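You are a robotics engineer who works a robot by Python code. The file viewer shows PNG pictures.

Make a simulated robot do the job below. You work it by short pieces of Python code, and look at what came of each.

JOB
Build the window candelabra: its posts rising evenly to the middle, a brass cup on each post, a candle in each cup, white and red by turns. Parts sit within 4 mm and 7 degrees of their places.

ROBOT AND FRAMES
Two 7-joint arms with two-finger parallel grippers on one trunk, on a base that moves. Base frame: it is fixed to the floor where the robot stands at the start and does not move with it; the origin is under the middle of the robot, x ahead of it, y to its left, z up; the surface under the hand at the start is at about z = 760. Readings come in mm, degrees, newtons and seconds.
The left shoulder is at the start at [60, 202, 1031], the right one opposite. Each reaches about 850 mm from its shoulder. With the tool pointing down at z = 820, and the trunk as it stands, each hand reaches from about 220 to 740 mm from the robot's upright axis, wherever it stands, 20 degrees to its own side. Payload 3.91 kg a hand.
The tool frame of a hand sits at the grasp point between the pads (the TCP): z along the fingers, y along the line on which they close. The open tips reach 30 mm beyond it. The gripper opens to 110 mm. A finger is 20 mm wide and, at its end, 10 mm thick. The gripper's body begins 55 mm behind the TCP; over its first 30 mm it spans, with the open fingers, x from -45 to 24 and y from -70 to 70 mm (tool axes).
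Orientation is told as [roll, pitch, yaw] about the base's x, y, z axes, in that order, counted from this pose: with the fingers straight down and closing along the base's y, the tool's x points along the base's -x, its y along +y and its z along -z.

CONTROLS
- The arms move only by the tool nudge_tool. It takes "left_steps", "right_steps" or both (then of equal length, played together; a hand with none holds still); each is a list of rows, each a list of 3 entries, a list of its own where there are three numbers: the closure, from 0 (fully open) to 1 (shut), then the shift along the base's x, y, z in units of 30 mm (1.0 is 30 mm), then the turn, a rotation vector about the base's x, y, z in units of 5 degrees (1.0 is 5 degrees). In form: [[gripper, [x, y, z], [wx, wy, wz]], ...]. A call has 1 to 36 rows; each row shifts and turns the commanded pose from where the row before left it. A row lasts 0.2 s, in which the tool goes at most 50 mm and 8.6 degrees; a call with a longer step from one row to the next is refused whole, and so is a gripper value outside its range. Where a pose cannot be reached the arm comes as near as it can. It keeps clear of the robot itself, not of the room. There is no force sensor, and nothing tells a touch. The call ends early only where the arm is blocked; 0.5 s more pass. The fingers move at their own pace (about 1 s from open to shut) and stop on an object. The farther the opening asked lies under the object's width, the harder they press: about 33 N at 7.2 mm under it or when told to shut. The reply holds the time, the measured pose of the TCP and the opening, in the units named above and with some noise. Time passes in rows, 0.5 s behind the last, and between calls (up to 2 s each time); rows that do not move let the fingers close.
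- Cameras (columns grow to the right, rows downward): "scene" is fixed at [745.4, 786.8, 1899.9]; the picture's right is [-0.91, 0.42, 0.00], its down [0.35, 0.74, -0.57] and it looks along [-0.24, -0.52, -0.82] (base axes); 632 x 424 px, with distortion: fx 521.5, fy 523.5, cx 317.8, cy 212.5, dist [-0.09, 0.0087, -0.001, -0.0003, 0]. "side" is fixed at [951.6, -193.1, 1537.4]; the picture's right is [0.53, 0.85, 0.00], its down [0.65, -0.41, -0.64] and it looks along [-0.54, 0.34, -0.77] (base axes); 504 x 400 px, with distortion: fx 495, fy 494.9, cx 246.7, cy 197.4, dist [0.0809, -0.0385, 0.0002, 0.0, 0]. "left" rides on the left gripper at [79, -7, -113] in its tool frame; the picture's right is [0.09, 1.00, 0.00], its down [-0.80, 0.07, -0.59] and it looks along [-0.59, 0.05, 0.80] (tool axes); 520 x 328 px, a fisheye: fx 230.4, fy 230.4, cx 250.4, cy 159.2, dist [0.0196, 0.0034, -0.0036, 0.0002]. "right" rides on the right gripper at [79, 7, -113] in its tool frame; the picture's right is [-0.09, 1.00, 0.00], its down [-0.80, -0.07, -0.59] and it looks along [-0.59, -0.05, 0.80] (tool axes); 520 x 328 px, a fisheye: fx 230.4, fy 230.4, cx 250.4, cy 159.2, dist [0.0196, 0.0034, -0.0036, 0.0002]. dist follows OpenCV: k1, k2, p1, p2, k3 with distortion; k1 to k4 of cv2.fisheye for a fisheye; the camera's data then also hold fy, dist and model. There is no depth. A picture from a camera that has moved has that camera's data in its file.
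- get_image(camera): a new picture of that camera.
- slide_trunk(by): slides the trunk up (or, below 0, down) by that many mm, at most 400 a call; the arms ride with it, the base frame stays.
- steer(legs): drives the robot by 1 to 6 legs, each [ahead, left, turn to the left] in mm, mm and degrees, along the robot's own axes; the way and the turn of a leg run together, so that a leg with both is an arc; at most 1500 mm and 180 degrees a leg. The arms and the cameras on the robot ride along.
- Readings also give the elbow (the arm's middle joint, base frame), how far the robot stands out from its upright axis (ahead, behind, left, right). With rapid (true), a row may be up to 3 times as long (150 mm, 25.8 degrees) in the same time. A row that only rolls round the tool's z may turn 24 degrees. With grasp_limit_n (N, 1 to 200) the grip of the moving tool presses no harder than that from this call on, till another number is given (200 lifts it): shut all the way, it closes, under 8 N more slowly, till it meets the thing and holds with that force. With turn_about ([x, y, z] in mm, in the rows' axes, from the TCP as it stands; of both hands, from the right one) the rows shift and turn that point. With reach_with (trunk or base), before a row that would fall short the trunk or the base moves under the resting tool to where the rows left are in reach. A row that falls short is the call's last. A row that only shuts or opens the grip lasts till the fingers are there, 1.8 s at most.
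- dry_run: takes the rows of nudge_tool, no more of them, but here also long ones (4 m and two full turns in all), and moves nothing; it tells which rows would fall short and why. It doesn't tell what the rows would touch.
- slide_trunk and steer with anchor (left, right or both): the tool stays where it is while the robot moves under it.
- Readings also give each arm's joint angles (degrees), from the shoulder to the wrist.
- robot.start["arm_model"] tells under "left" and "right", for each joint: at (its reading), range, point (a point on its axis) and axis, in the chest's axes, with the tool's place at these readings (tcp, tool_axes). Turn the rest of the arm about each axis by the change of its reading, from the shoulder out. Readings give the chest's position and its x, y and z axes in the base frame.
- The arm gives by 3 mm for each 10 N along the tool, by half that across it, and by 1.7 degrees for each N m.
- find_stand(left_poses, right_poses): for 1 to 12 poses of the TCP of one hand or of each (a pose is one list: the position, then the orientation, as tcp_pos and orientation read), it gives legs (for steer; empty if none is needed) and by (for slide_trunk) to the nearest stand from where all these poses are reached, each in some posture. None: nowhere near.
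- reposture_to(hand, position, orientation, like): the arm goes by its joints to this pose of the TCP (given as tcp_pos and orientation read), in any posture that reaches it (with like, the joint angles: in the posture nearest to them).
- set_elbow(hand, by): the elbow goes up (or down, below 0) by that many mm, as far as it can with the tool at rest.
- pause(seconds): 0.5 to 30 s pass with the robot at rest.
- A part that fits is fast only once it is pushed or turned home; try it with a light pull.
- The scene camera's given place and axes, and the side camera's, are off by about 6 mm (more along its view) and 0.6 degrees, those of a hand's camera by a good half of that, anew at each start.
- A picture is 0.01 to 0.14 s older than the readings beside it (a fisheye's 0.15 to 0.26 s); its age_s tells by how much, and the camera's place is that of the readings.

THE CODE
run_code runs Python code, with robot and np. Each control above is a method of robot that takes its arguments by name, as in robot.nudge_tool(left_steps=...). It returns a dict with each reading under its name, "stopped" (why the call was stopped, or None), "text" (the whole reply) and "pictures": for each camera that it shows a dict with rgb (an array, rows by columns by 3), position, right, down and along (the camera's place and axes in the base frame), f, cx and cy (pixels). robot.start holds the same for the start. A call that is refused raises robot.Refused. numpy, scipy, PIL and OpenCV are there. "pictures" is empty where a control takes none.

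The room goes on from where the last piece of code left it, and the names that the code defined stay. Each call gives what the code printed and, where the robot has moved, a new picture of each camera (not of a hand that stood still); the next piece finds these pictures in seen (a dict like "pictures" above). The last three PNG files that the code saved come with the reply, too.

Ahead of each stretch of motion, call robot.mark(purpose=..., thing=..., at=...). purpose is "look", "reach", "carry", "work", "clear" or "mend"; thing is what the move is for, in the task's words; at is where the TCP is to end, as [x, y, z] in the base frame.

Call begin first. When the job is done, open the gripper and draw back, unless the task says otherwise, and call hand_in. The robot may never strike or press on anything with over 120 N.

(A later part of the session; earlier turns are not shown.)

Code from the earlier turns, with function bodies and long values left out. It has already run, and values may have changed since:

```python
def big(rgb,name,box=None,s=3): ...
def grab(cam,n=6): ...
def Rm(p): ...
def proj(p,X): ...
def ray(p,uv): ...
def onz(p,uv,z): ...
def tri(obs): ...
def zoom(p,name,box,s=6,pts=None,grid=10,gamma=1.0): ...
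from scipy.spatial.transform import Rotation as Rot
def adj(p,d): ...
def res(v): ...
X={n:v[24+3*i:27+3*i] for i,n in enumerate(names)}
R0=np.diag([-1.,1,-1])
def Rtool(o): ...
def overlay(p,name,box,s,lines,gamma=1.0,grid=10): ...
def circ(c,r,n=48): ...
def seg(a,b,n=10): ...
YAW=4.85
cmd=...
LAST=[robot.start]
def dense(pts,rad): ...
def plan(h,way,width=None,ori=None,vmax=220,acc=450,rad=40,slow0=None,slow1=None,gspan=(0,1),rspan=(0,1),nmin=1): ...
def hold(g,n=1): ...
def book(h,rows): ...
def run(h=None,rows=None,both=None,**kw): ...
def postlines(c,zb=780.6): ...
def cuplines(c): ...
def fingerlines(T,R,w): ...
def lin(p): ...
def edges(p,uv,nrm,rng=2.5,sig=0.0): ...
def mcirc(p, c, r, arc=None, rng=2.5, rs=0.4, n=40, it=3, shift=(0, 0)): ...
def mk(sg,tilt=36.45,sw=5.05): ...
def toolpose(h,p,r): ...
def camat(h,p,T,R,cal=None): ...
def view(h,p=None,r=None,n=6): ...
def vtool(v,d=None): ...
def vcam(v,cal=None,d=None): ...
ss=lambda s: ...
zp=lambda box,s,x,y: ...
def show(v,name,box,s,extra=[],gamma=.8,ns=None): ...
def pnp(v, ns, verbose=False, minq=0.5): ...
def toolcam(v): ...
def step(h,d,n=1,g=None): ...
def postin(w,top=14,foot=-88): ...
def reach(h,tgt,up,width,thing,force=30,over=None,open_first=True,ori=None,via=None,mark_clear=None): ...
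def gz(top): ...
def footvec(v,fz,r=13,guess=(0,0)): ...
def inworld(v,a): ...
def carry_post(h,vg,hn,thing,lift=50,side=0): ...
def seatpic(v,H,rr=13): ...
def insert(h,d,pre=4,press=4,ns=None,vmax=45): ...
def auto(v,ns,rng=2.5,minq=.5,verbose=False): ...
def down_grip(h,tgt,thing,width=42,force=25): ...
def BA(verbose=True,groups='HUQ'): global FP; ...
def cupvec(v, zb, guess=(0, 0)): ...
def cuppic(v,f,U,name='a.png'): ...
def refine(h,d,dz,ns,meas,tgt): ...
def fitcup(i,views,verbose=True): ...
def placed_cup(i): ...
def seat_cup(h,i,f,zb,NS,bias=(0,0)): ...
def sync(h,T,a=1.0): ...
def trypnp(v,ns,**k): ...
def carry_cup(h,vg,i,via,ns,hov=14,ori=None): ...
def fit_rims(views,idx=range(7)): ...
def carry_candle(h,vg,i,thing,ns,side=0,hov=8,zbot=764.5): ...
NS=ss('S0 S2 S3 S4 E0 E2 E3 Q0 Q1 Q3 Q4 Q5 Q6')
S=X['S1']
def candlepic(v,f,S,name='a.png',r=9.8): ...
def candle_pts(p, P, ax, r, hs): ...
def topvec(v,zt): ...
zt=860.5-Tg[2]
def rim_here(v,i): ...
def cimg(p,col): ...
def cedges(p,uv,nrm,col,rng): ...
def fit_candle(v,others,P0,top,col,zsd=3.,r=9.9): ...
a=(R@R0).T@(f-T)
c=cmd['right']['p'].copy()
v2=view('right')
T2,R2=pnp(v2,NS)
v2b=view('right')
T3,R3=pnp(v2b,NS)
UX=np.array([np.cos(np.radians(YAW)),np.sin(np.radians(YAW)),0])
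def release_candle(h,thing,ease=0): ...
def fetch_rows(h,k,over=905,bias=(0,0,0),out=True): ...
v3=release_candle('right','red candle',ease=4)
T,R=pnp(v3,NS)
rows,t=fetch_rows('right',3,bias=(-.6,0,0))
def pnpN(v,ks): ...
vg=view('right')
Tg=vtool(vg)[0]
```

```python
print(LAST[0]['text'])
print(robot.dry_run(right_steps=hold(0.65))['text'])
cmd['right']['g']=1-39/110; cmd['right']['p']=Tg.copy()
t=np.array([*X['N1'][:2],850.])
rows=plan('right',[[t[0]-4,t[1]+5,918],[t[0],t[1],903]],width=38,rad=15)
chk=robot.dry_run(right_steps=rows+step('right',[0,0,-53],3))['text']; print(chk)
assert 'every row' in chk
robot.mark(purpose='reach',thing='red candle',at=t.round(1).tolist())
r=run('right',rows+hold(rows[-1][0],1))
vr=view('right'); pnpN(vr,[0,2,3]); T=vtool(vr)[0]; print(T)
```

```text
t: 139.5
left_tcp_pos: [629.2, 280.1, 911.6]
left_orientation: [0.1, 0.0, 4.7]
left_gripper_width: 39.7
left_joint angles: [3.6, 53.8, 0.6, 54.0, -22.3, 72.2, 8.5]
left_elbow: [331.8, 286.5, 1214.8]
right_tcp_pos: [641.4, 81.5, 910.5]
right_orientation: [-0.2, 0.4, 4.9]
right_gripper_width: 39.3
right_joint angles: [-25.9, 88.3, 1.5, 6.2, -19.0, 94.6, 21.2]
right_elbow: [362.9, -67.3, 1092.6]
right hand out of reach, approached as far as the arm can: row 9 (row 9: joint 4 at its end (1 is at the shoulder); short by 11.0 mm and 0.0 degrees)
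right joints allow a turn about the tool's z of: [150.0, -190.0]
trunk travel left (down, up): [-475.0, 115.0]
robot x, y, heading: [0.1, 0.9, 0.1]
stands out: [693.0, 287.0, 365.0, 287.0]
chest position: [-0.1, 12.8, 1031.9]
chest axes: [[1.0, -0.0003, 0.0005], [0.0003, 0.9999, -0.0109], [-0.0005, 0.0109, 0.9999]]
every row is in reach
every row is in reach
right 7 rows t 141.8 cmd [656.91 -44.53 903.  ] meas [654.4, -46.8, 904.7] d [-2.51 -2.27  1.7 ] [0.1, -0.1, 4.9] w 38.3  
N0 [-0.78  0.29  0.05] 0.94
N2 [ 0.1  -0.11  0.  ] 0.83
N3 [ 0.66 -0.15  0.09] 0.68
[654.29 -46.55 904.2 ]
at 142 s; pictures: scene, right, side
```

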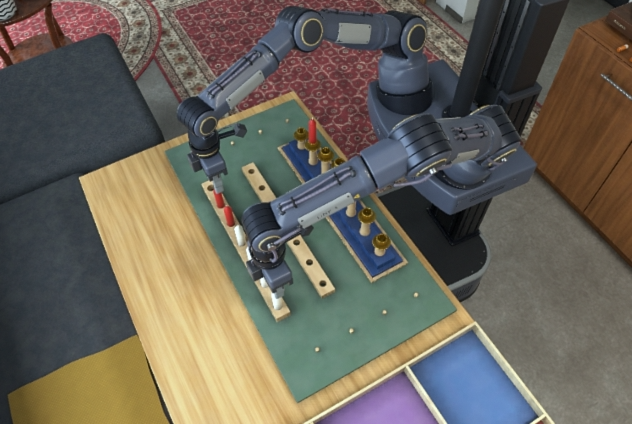

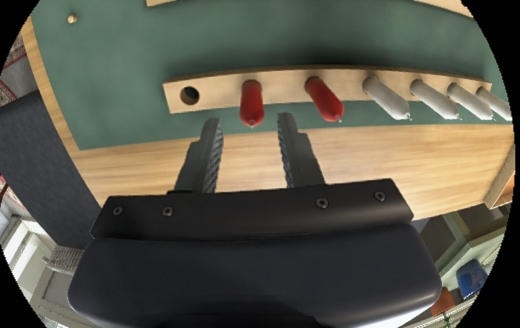

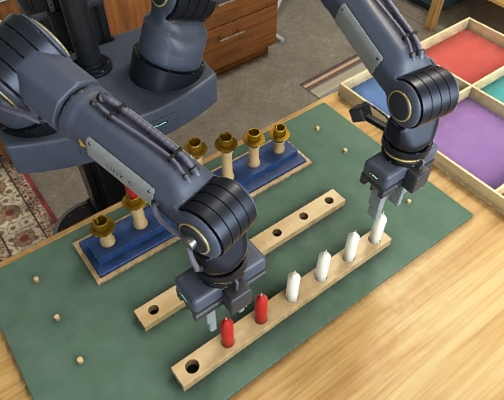

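```python
UY=np.array([-UX[1],UX[0],0]); n2=X['N2'].copy()
for k in range(7): X['N%d'%k]=n2+UY*65.85*(k-2)
print([X['N%d'%k] for k in (0,6)])
_run=run
def run(h=None,rows=None,both=None,**kw):
    R=both or {h:rows}; n=max(len(x) for x in R.values())
    if any(np.abs(r[1]).max()>0 for x in R.values() for r in x):
        chk=robot.dry_run(**{k+'_steps':x+hold(x[-1][0],n-len(x)) for k,x in R.items()})['text']
        assert 'every row is in reach' in chk, chk
    r=_run(h,rows,both,**kw)
    print('   elbows',r['left_elbow'],r['right_elbow'])
    assert not r['stopped']
    return r
sync('right',T,.8)
t=X['N1']; down_grip('right',[t[0],t[1],850],'red candle',width=38,force=15)
vg=view('right'); Tg=vtool(vg)[0]; zt=860.5-Tg[2]; at=topvec(vg,zt); vg['a']=at[:2]+[-.5,0]
assert 18<LAST[0]['right_gripper_width']<21
def carry_candle(h,vg,i,thing,ns,side=0,hov=7,zbot=766.3,lift=120):
    Tg,Rg=vtool(vg); sync(h,Tg,.35); zb=zbot-Tg[2]; S=X['S%d'%i]; a=np.array(vg.get('a',[0,0]))
    off=Rot.from_euler('z',YAW,degrees=True).apply([a[0],a[1],zb]); t=S+[0,0,hov]-off
    robot.mark(purpose='carry',thing=thing,at=(S-[0,0,18]-off).round(1).tolist())
    zt=t[2]+24; c=cmd[h]['p']
    way=[[c[0],c[1],min(c[2]+lift,zt)],[t[0]+80,t[1]+6+side,zt],[t[0],t[1],zt],t]
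    run(h,plan(h,way,rad=[38,45,14],slow0=(22,80),slow1=(14,55))+hold(1,2))
    v=view(h); T,R=pnp(v,ns,minq=.5); sync(h,T); print(list(v['obs']))
    return v,zb
def measure_candle(v,vg,i,col):
    Tg=vtool(vg)[0]; at=topvec(v,860.5-Tg[2]); top=inworld(v,at)
    P=inworld(v,[at[0]-.5,at[1],768.2-Tg[2]]); sv=view('side',n=8); sc=view('scene',n=8)
    f1=fit_candle(v,[],P,top,col,zsd=.3); f=fit_candle(v,[sv,sc],P,top,col,zsd=1.)
    e=rim_here(v,i); S=X['S%d'%i]; print('straight down from top',inworld(v,[at[0],at[1],768.2-Tg[2]]),'corr',S-f)
    candlepic(v,f,S); return f
NS=ss('S0 S2 S4 S5 S6 E2 E4 Q0 Q1 Q2 Q5 Q6')
v,zb=carry_candle('right',vg,3,'red candle',NS,side=-15)
f=measure_candle(v,vg,3,'red')
```

```text
[array([ 662.6 , -110.12,  785.5 ]), array([629.19, 283.57, 785.5 ])]
right 5 rows t 144.6 cmd [657.03 -44.51 850.  ] meas [654.4, -43.9, 847.1] d [-2.63  0.61 -2.9 ] [0.1, -0.5, 4.9] w 19.2  
   elbows [335.6, 289.0, 1213.6] [374.6, -160.0, 1144.4]
top [-2.08  0.66 13.15] [ 0.95 -2.38  0.  ] 0.12
right 16 rows t 148.5 cmd [ 368.81   63.55 1018.58] meas [366.9, 63.4, 1017.6] d [-1.91 -0.15 -0.98] [0.1, -0.5, 4.9] w 19.2  
   elbows [331.4, 287.1, 1212.8] [197.4, -186.4, 1339.2]
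pnp 11 d [-2.13  0.11  0.39 -0.03 -0.02  0.02] rms 0.15 T [ 365.83   64.08 1018.26] T-cmd [-2.98  0.53 -0.31] [ 0.02 -0.49  4.9 ]
['S0', 'S2', 'S4', 'S5', 'S6', 'E2', 'E4', 'Q0', 'Q1', 'Q5', 'Q6']
top [-1.88 -0.3  13.15] [-0.8  -1.96  0.07] 0.12
candle foot [368.47  64.18 939.09] px [-0.03] cost 6.7
candle foot [369.39  64.24 938.54] px [ 0.16 -0.38 -0.61] cost 40.1
dish here [366.3   63.88 913.52] map rim [366.19  63.99 930.52] 0.67 [-0.11  0.1  -0.02]
straight down from top [364.66  63.71 939.1 ] corr [-3.2  -0.25 -8.02]
at 149 s; pictures: scene, right, side, a.png
```

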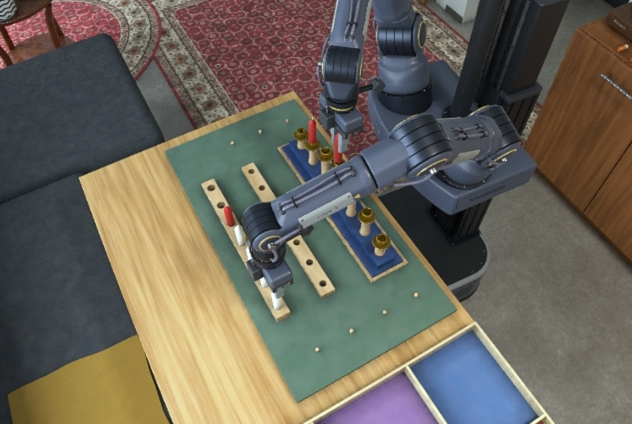

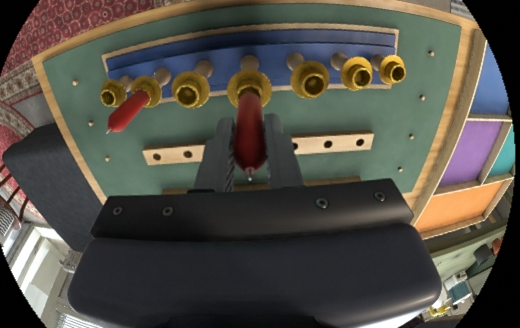

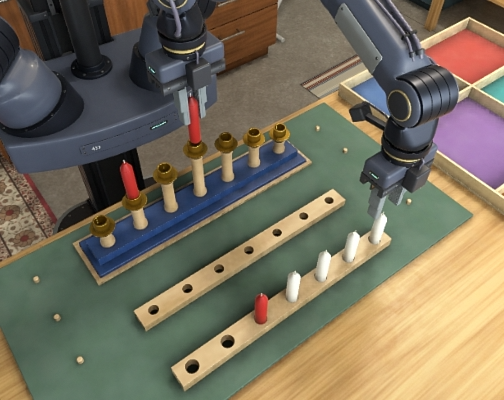

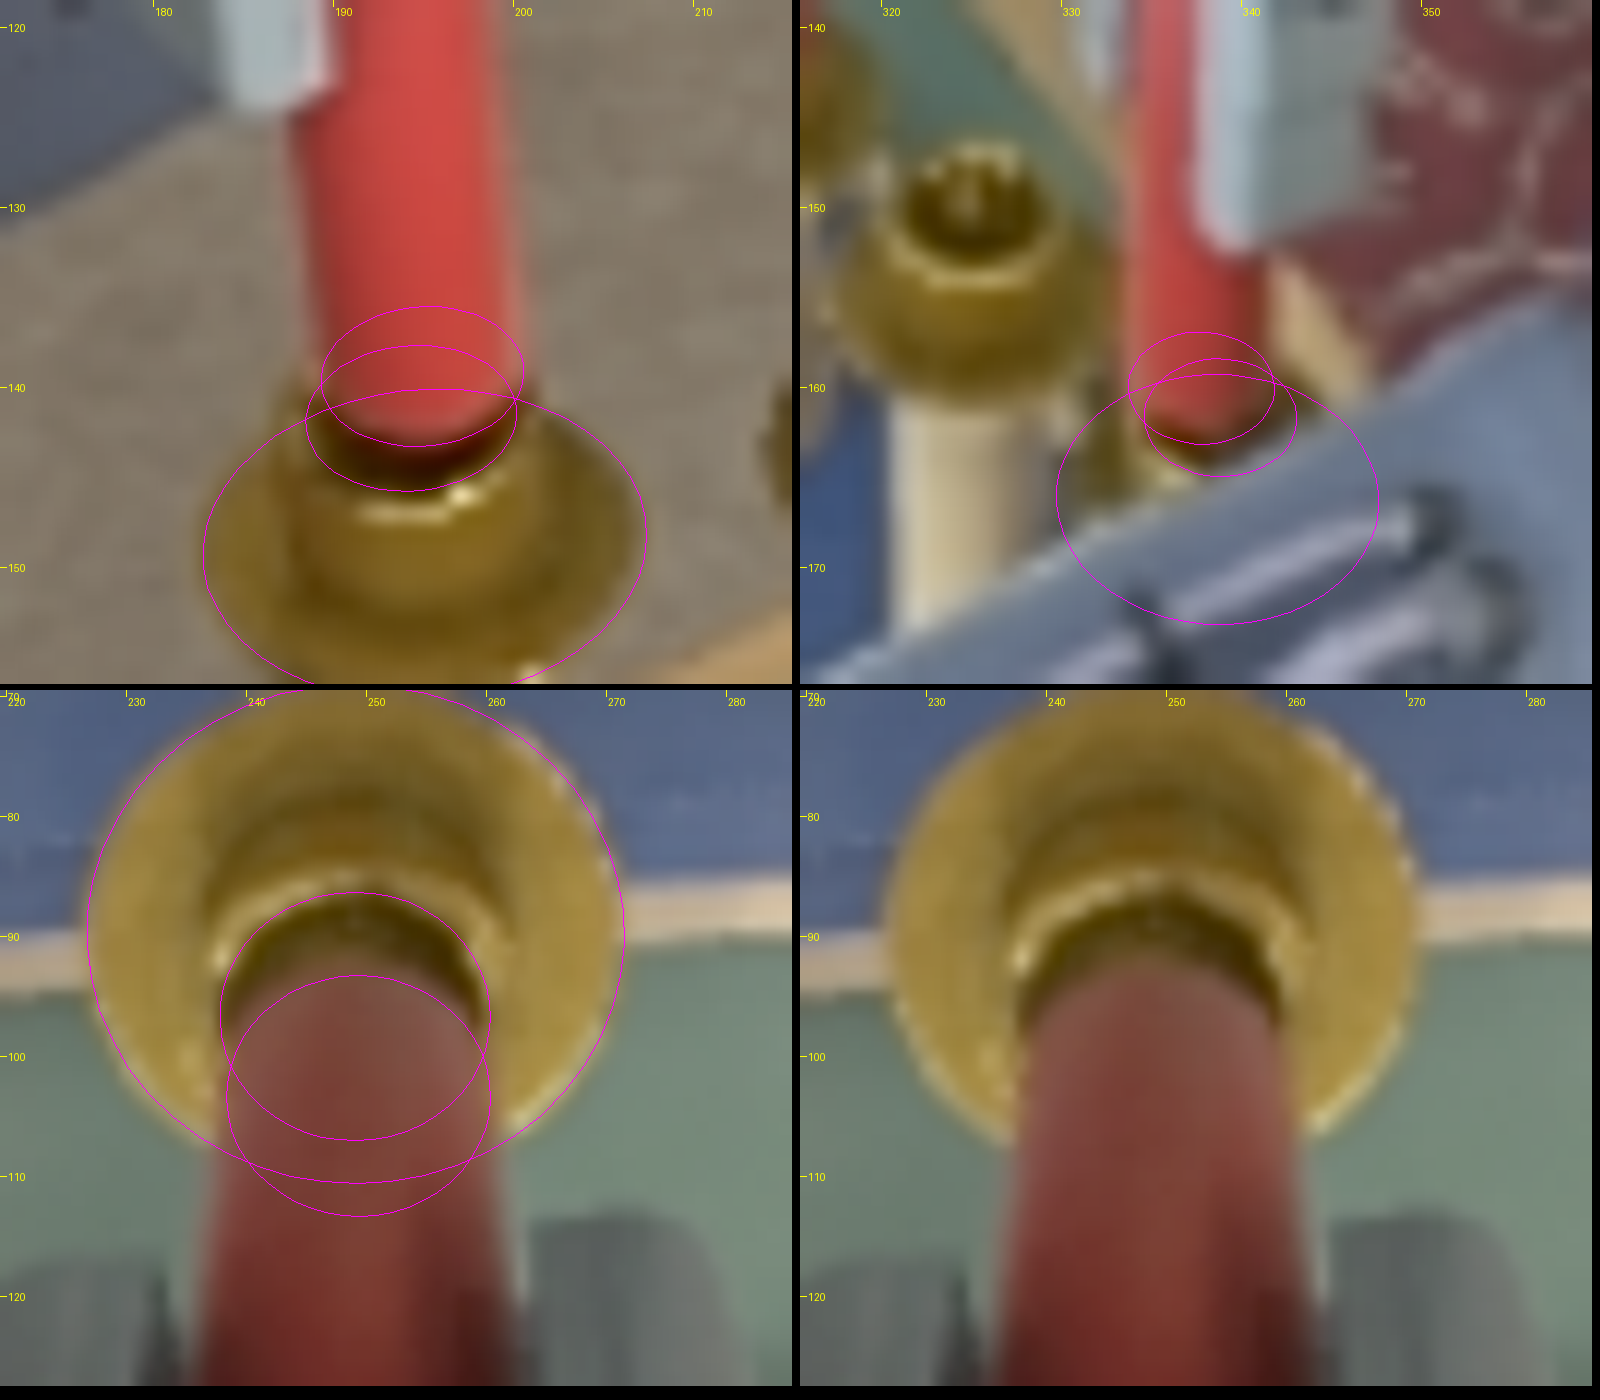

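```python
def topvec(v,zt):
    p=toolcam(v); best=None
    for gx in np.arange(-4,4.6,1.):
        u,x,q,sd=mcirc(p,[gx,.2,zt],2.7,rng=1.5,rs=.3)
        if best is None or q>best[0]: best=(q,u,x)
    a=onz(p,best[1],zt)[0]; print('top',a,round(best[0],2),round(best[2][2],2)); return a
topvec(vg,860.5-Tg[2])
f=measure_candle(v,vg,3,'red')
zoom(v['p'],'b.png',(215,80,285,190),9,gamma=.7,pts=proj(toolcam(v),topvec(v,860.5-Tg[2])))
```

```text
top [ 3.03  0.13 13.15] 0.75 0.09
top [ 3.07  0.23 13.15] 0.59 0.05
candle foot [368.41  63.95 939.15] px [0.11] cost 7.3
candle foot [369.14  63.95 938.72] px [ 0.3  -0.39 -0.59] cost 32.8
dish here [366.3   63.88 913.52] map rim [366.19  63.99 930.52] 0.67 [-0.11  0.1  -0.02]
straight down from top [369.54  64.66 939.14] corr [-2.95  0.04 -8.2 ]
top [ 3.07  0.23 13.15] 0.59 0.05
at 149 s; pictures: a.png, b.png
```

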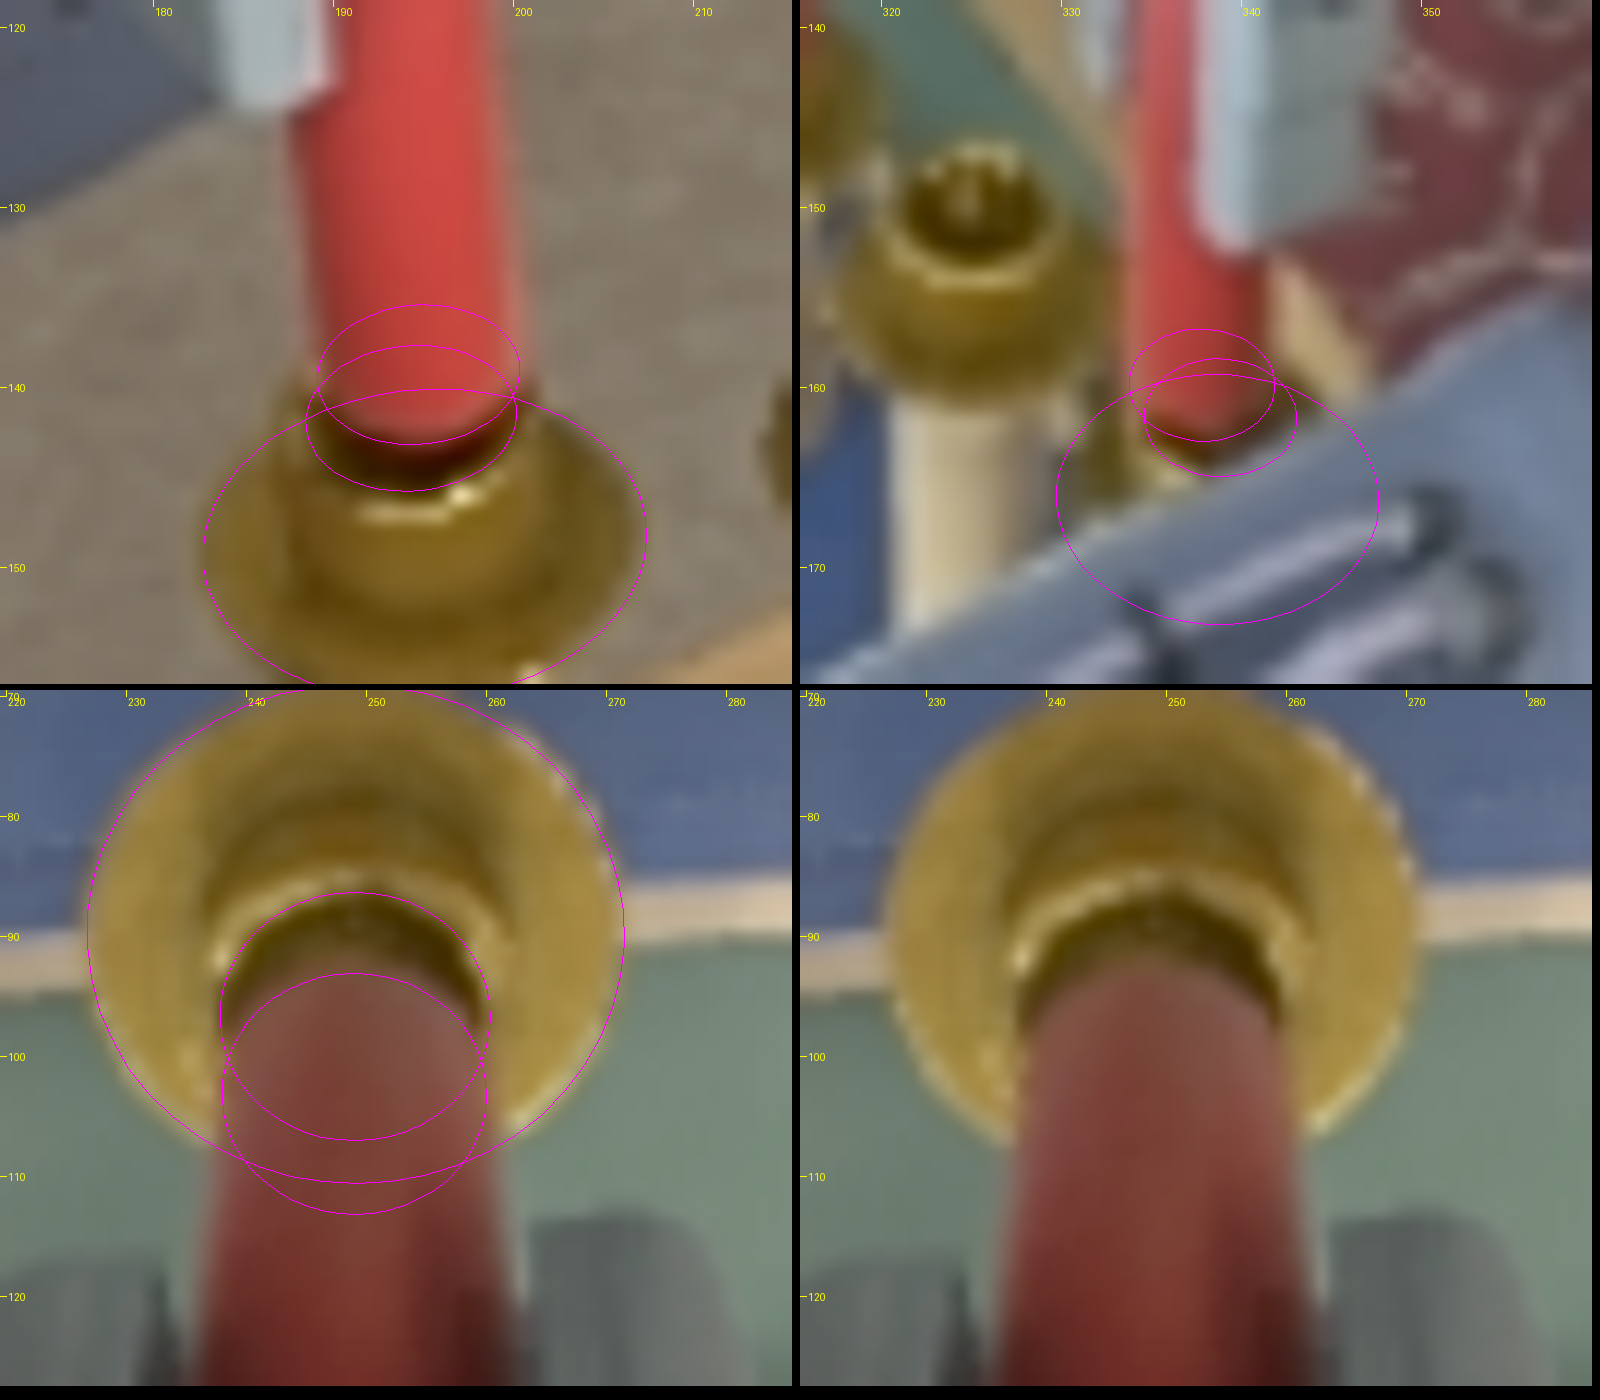

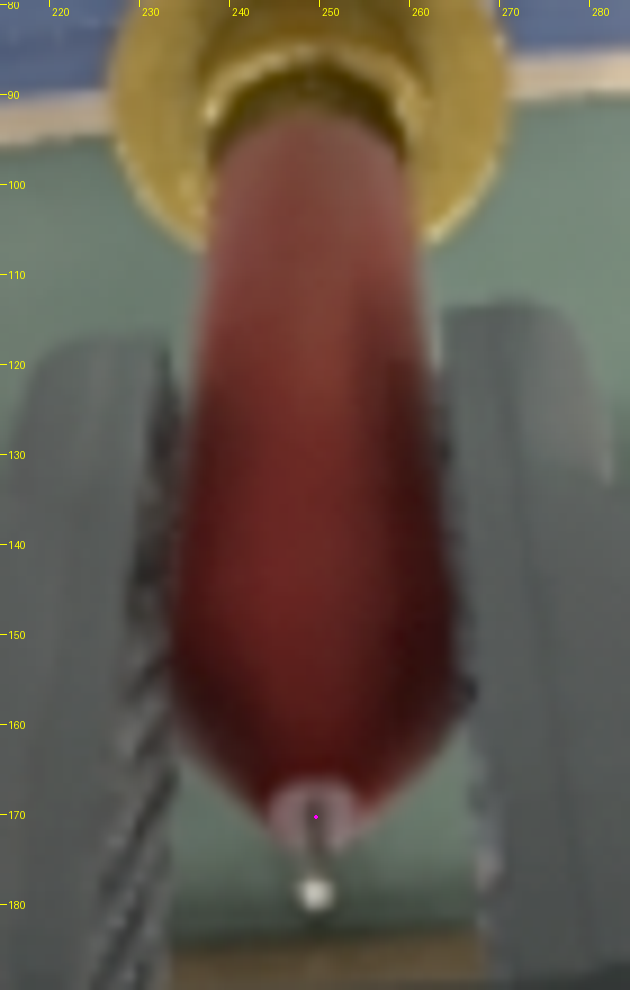

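```python
def inhand(v,f):
    T,R=vtool(v); return (R@R0).T@(f-T)
def seat_candle(h,v,vg,f,i,NS,thing,gain=.75):
    S=X['S%d'%i]; a=inhand(v,f); d=(S-f)[:2]
    if np.hypot(*d)>2.0:
        v,f=refine(h,d*.95,3,NS,lambda v:a,S); d=(S-f)[:2]; assert np.hypot(*d)<1.6
    c=cmd[h]['p']; zs=vtool(vg)[0][2]+S[2]-784.35
    v2,e=insert(h,np.array([d[0]*gain,d[1]*gain,zs-c[2]]),pre=2.5,press=3,ns=NS,vmax=38)
    at0=topvec(v,860.5-vtool(vg)[0][2]); at1=topvec(v2,860.5-vtool(vg)[0][2])
    candlepic(v2,inworld(v2,a),S,'c.png')
    assert e[2]<2 and abs(at1[0]-at0[0])<1.5,'not seated'
    v3=release_candle(h,thing); T,R=pnp(v3,NS); sync(h,T,.6)
    at=topvec(v3,860.5-vtool(vg)[0][2]); print('top over rim',inworld(v3,at)-S)
    return v3
v3=seat_candle('right',v,vg,f,3,NS,'red candle',gain=.9)
```

```text
right 3 rows t 149.2 cmd [ 363.03   64.12 1015.26] meas [365.0, 63.0, 1015.0] d [ 1.97 -1.12 -0.26] [0.1, -0.5, 4.9] w 19.2  
   elbows [331.4, 287.1, 1212.8] [198.9, -184.1, 1336.0]
pnp 11 d [ 0.17  0.29  0.73 -0.   -0.05  0.  ] rms 0.06 T [ 364.87   64.24 1015.94] T-cmd [1.84 0.12 0.68] [ 0.03 -0.56  4.88]
corr now [-2.08 -0.14 -5.88]
Traceback (most recent call last):
  File "code60", line 16, in <module>
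    v3=seat_candle('right',v,vg,f,3,NS,'red candle',gain=.9)
  File "code60", line 7, in seat_candle
    v,f=refine(h,d*.95,3,NS,lambda v:a,S); d=(S-f)[:2]; assert np.hypot(*d)<1.6
                                                               ^^^^^^^^^^^^^^^^
AssertionError
at 149 s; pictures: scene, right, side
```

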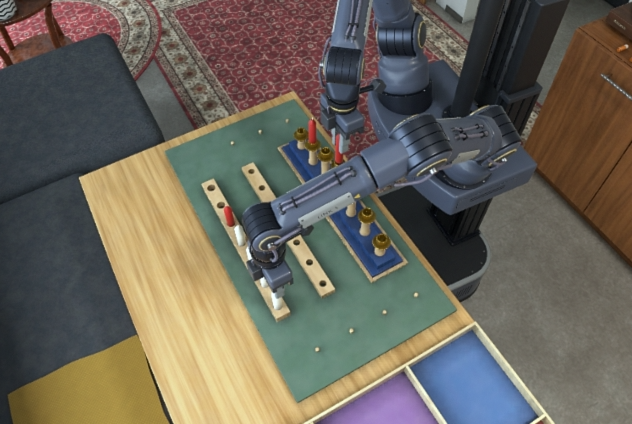

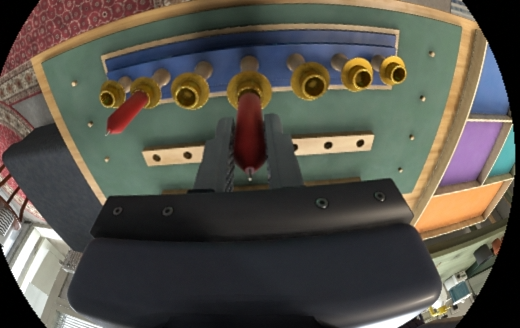

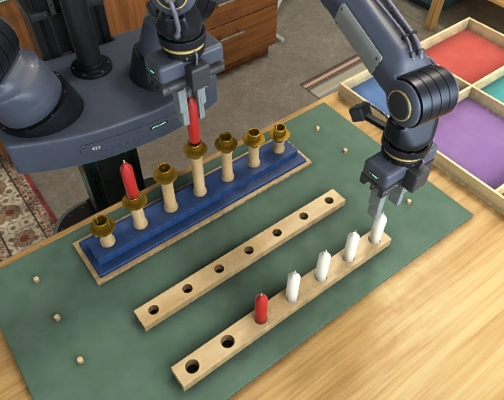

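```python
a=inhand(v,f); S=X['S3']
v,f=refine('right',[-2.0,-.1],1.2,NS,lambda w:a,S)
assert np.hypot(*(S-f)[:2])<1.3
v3=seat_candle('right',v,vg,f,3,NS,'red candle',gain=.8)
```

```text
right 3 rows t 149.9 cmd [ 362.87   64.14 1014.74] meas [361.2, 63.5, 1014.6] d [-1.67 -0.64 -0.14] [0.1, -0.5, 4.9] w 19.2  
   elbows [331.4, 287.1, 1212.8] [195.5, -184.4, 1339.3]
pnp 11 d [-0.11  0.49  0.07 -0.02 -0.04 -0.  ] rms 0.07 T [ 361.92   63.97 1014.61] T-cmd [-0.95 -0.17 -0.13] [ 0.04 -0.53  4.88]
corr now [ 0.91  0.12 -4.55]
right 6 rows t 151.4 cmd [362.65  64.06 993.03] meas [363.3, 64.0, 992.5] d [ 0.65 -0.06 -0.53] [0.1, -0.5, 4.9] w 19.2  
   elbows [331.4, 287.1, 1212.8] [205.4, -179.6, 1335.4]
pnp 11 d [-1.04  1.03  0.35 -0.    0.02 -0.01] rms 0.07 T [363.27  64.48 993.55] T-cmd [0.62 0.42 0.53] [ 0.05 -0.49  4.85]
TCP - expected seat [0.62 0.42 0.03]
top [ 3.13  0.12 13.15] 0.51 0.1
top [ 2.88  0.09 13.15] 0.46 -0.23
right 1 rows t 152.6 cmd [362.65  64.06 993.03] meas [363.7, 65.2, 992.9] d [ 1.05  1.14 -0.13] [0.0, -0.5, 4.9] w 40.3  
   elbows [331.4, 287.1, 1212.8] [205.0, -175.1, 1335.6]
pnp 11 d [-0.15 -0.22  0.79 -0.02  0.   -0.06] rms 0.09 T [363.79  65.18 993.97] T-cmd [1.14 1.11 0.95] [-0.06 -0.55  4.85]
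top [ 3.34 -0.65 13.15] 0.54 0.02
top over rim [ 0.86  0.83 76.63]
at 153 s; pictures: scene, right, side, c.png
```

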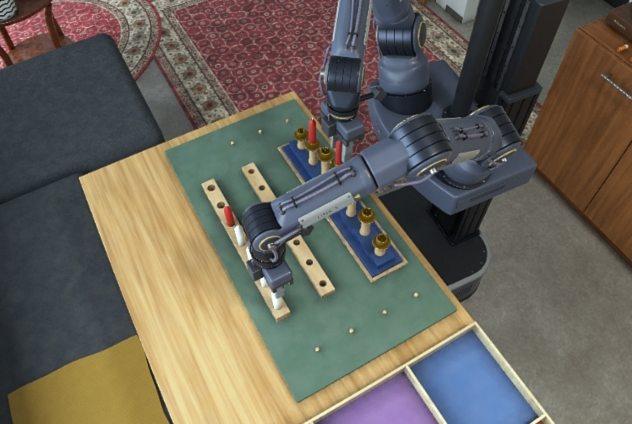

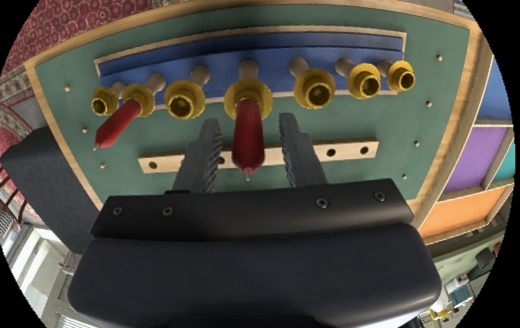

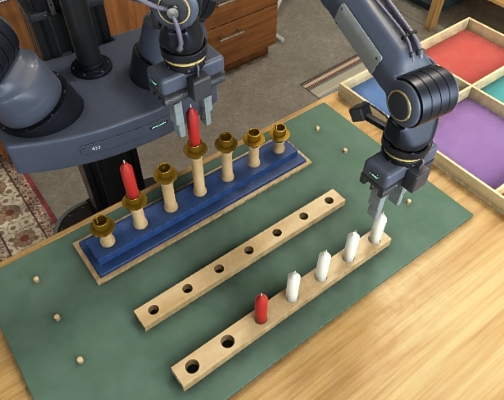

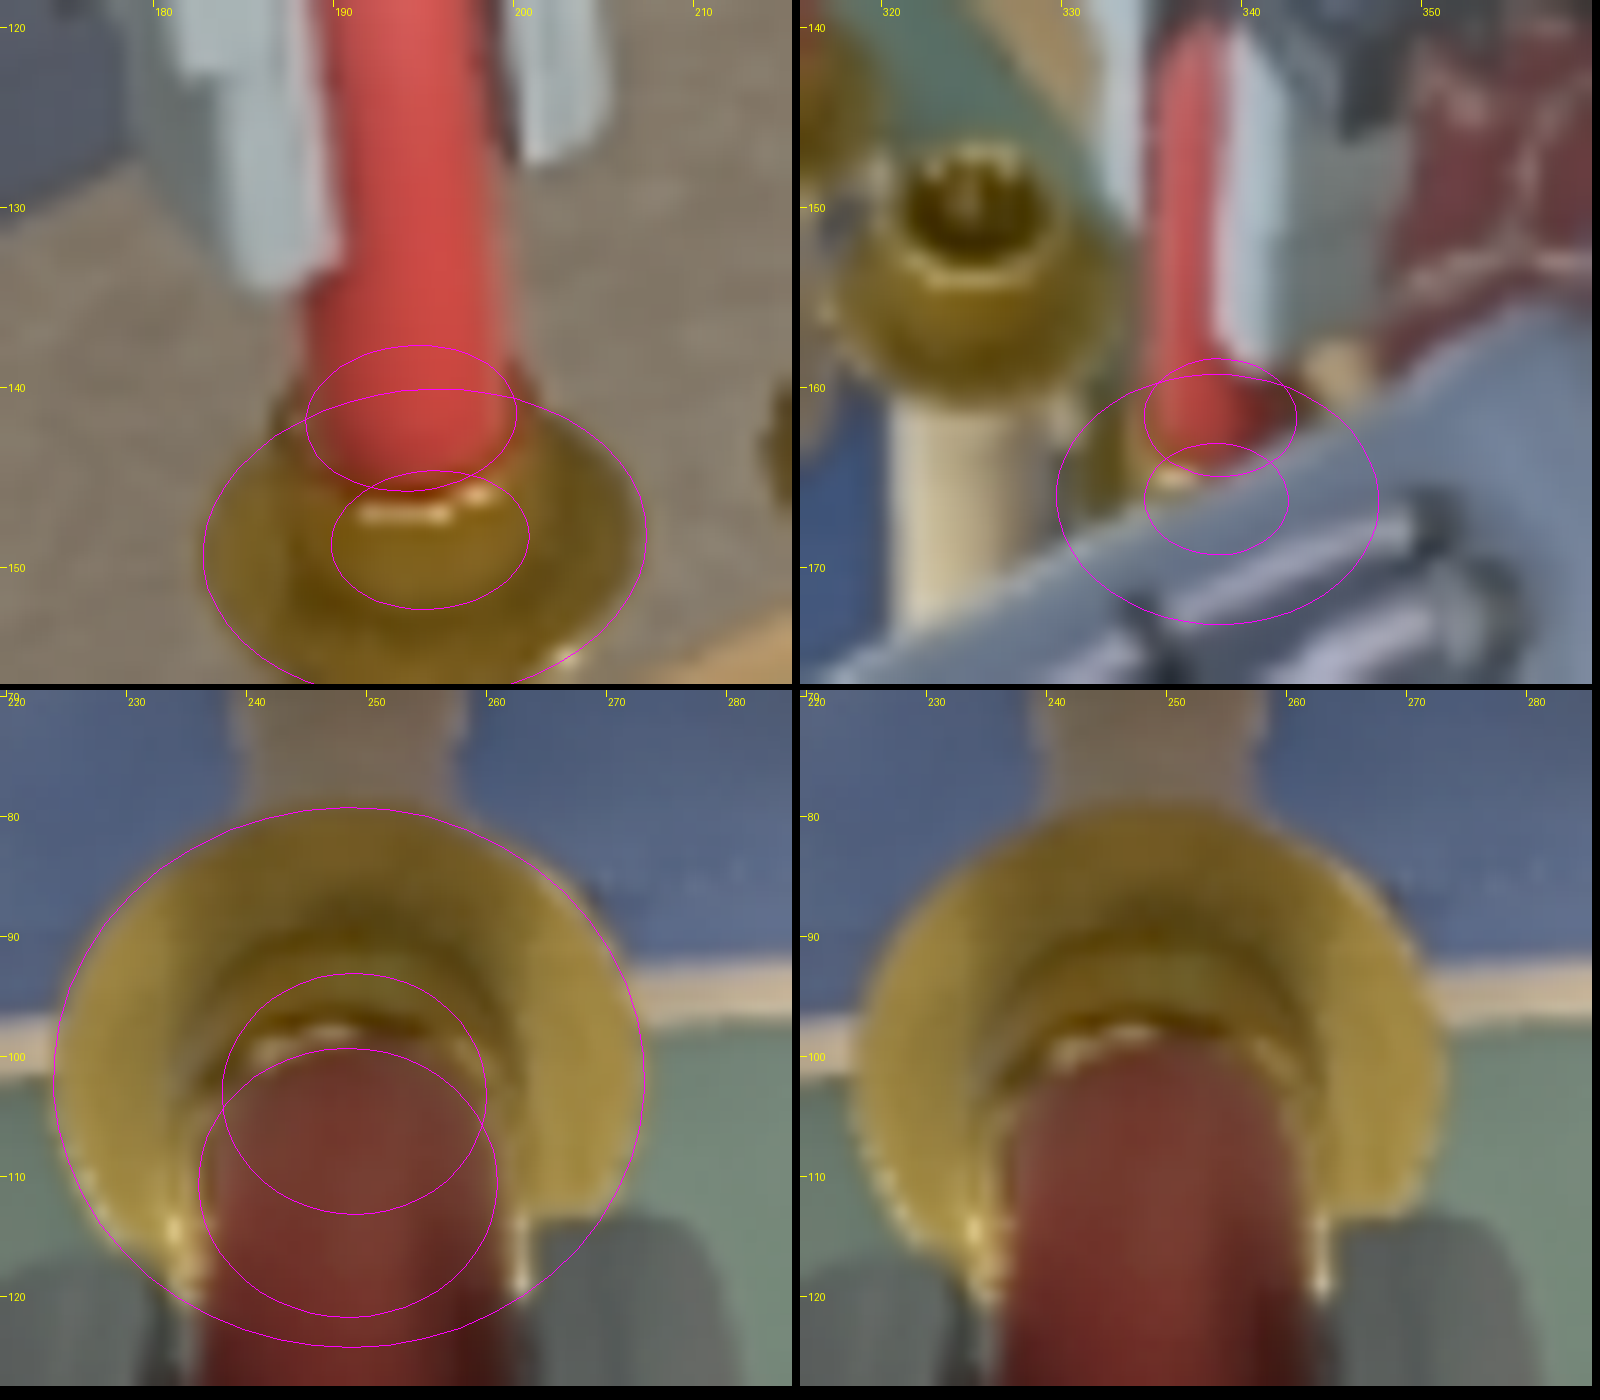

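```python
vl=view('left'); pnpN(vl,[3,4,5]); T=vtool(vl)[0]; print(T, topvec(vl,860.5-T[2]) if False else ''); sync('left',T,.8)
c=cmd['right']['p']; t=X['N6']
rr=plan('right',[c+[0,0,75],[385,-400,1068]],width=70,rad=22,slow0=(30,120),gspan=(.4,.9))
rl=plan('left',[[t[0],t[1],897],[t[0],t[1],851]],width=38,vmax=110,rad=6)
rl=rl+hold(rl[-1][0],1)+hold(1.0,max(6,len(rr)-len(rl)-1))
robot.mark(purpose='reach',thing='white candle',at=[round(t[0],1),round(t[1],1),851])
r=run(both={'right':rr,'left':rl},grasp_limit_n=15)
vg=view('left'); Tg=vtool(vg)[0]; pnpN(vg,[3,4,5]); at=topvec(vg,860.5-Tg[2]); print(Tg,inworld(vg,at))
zoom(vg['p'],'b.png',(140,70,300,190),8,gamma=1.2,pts=proj(toolcam(vg),at))
```

```text
N3 [-0.81 -0.25 -0.02] 0.71
N4 [0.08 0.31 0.11] 0.85
N5 [-0.04 -0.39  0.04] 0.8
[628.68 280.92 912.19] 
right 15 rows t 156.3 cmd [ 385. -400. 1068.] meas [384.3, -401.3, 1068.4] d [-0.7 -1.3  0.4] [-0.1, -0.2, 4.9] w 72.8  
left 15 rows t 156.3 cmd [629.19 283.57 851.  ] meas [627.4, 282.5, 850.8] d [-1.79 -1.07 -0.2 ] [-0.1, -0.2, 4.9] w 19.3  
   elbows [342.2, 289.3, 1187.5] [100.0, -314.6, 1345.5]
N3 [-0.32 -0.57 -0.07] 0.72
N4 [ 0.3  -0.23  0.02] 0.67
N5 [ 0.6  -0.47  0.01] 0.77
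top [1.36 0.26 9.32] 0.73 0.22
[627.53 283.52 851.18] [628.82 283.9  860.51]
at 156 s; pictures: scene, right, left, side, b.png
```

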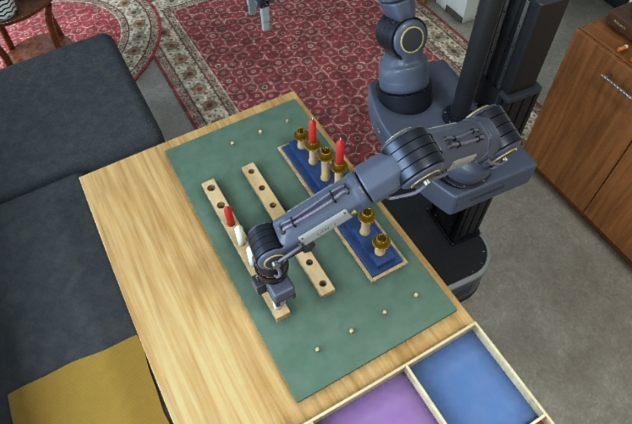

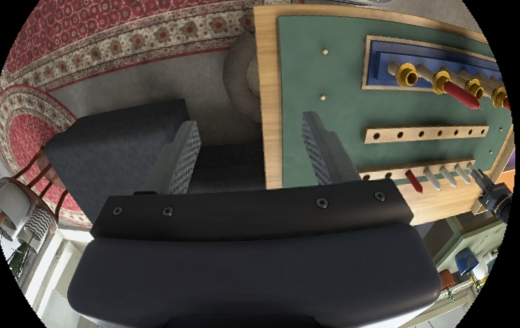

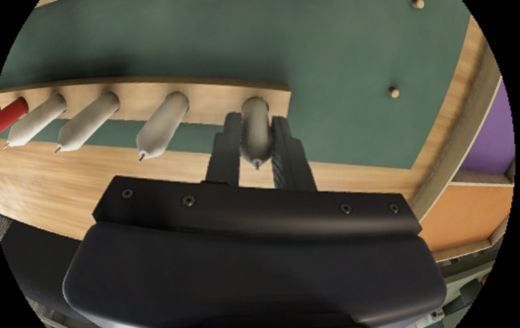

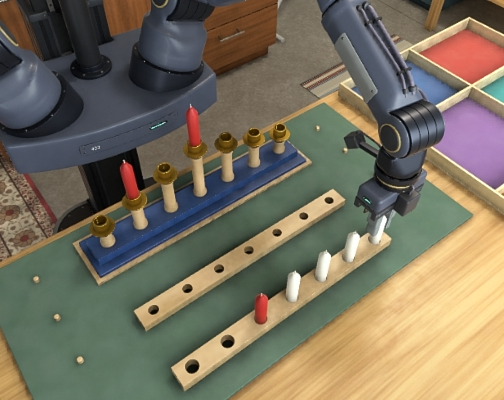

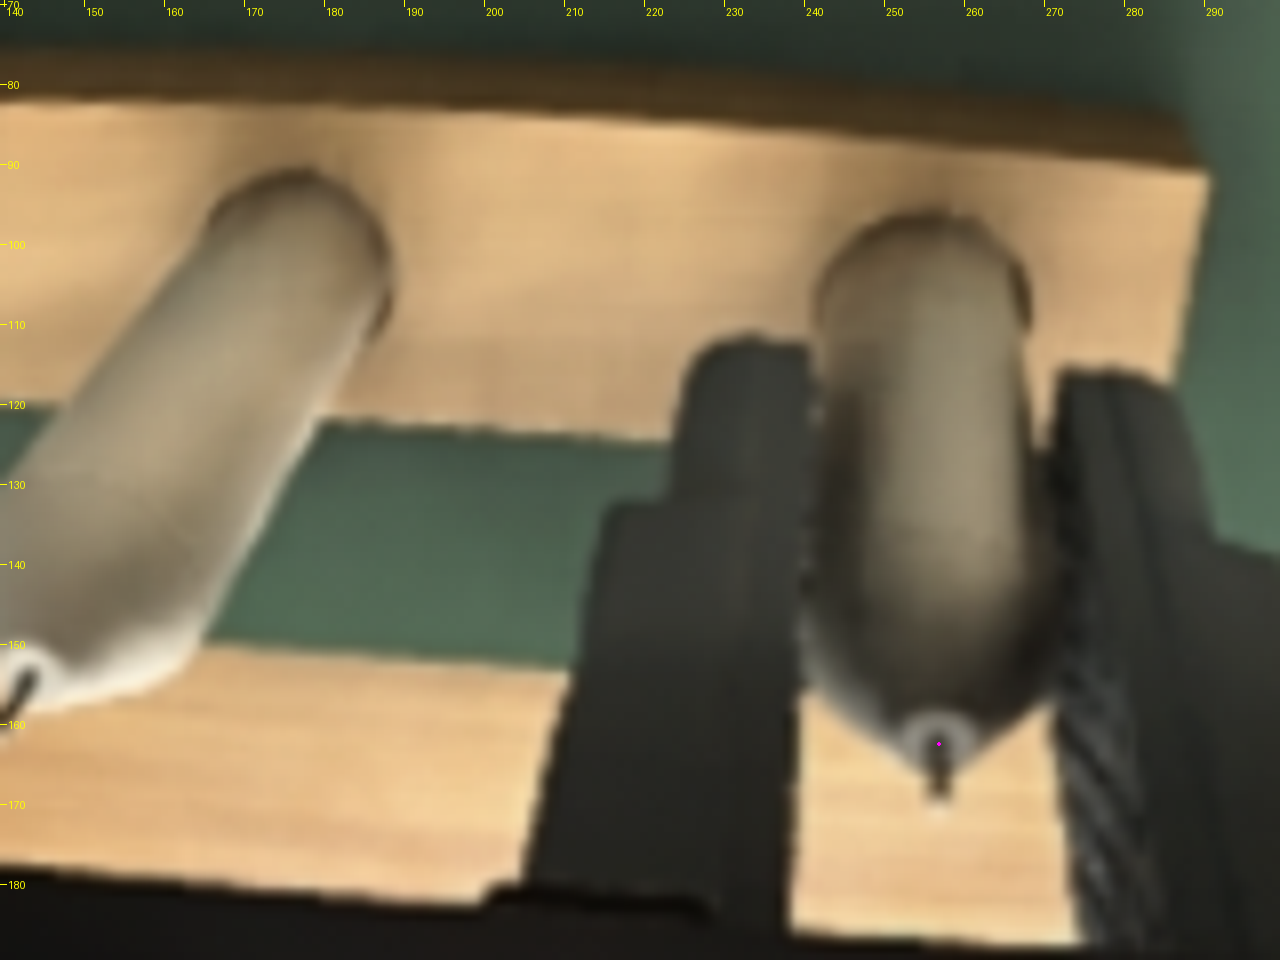

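```python
assert 18<LAST[0]['left_gripper_width']<21
vg['a']=at[:2]+[-.5,0]
NS=ss('S5 S4 E5 E4 Q0 Q1 Q2 Q3 Q4')
v,zb=carry_candle('left',vg,6,'white candle',NS,lift=100)
f=measure_candle(v,vg,6,'white')
```

```text
left 15 rows t 160.1 cmd [348.74 261.59 950.45] meas [350.7, 263.6, 947.8] d [ 1.96  2.01 -2.65] [-0.1, -0.1, 4.8] w 19.3  
   elbows [113.2, 318.4, 1342.4] [99.2, -318.4, 1343.9]
pnp 9 d [-1.45  1.16  1.41 -0.   -0.06  0.06] rms 0.11 T [350.18 264.31 949.22] T-cmd [ 1.43  2.71 -1.23] [-0.06 -0.16  4.85]
['S5', 'S4', 'E5', 'E4', 'Q0', 'Q1', 'Q2', 'Q3', 'Q4']
top [1.31 0.09 9.32] 0.56 0.03
candle foot [352.   264.58 866.26] px [0.6] cost 13.4
candle foot [353.   264.77 864.77] px [ 0.92 -0.12 -0.09] cost 37.9
dish here [349.49 261.7  841.55] map rim [349.58 261.93 858.57] 0.81 [-0.16 -0.16 -0.08]
straight down from top [351.72 264.44 866.25] corr [-3.42 -2.84 -6.2 ]
at 160 s; pictures: scene, right, left, side, a.png
```

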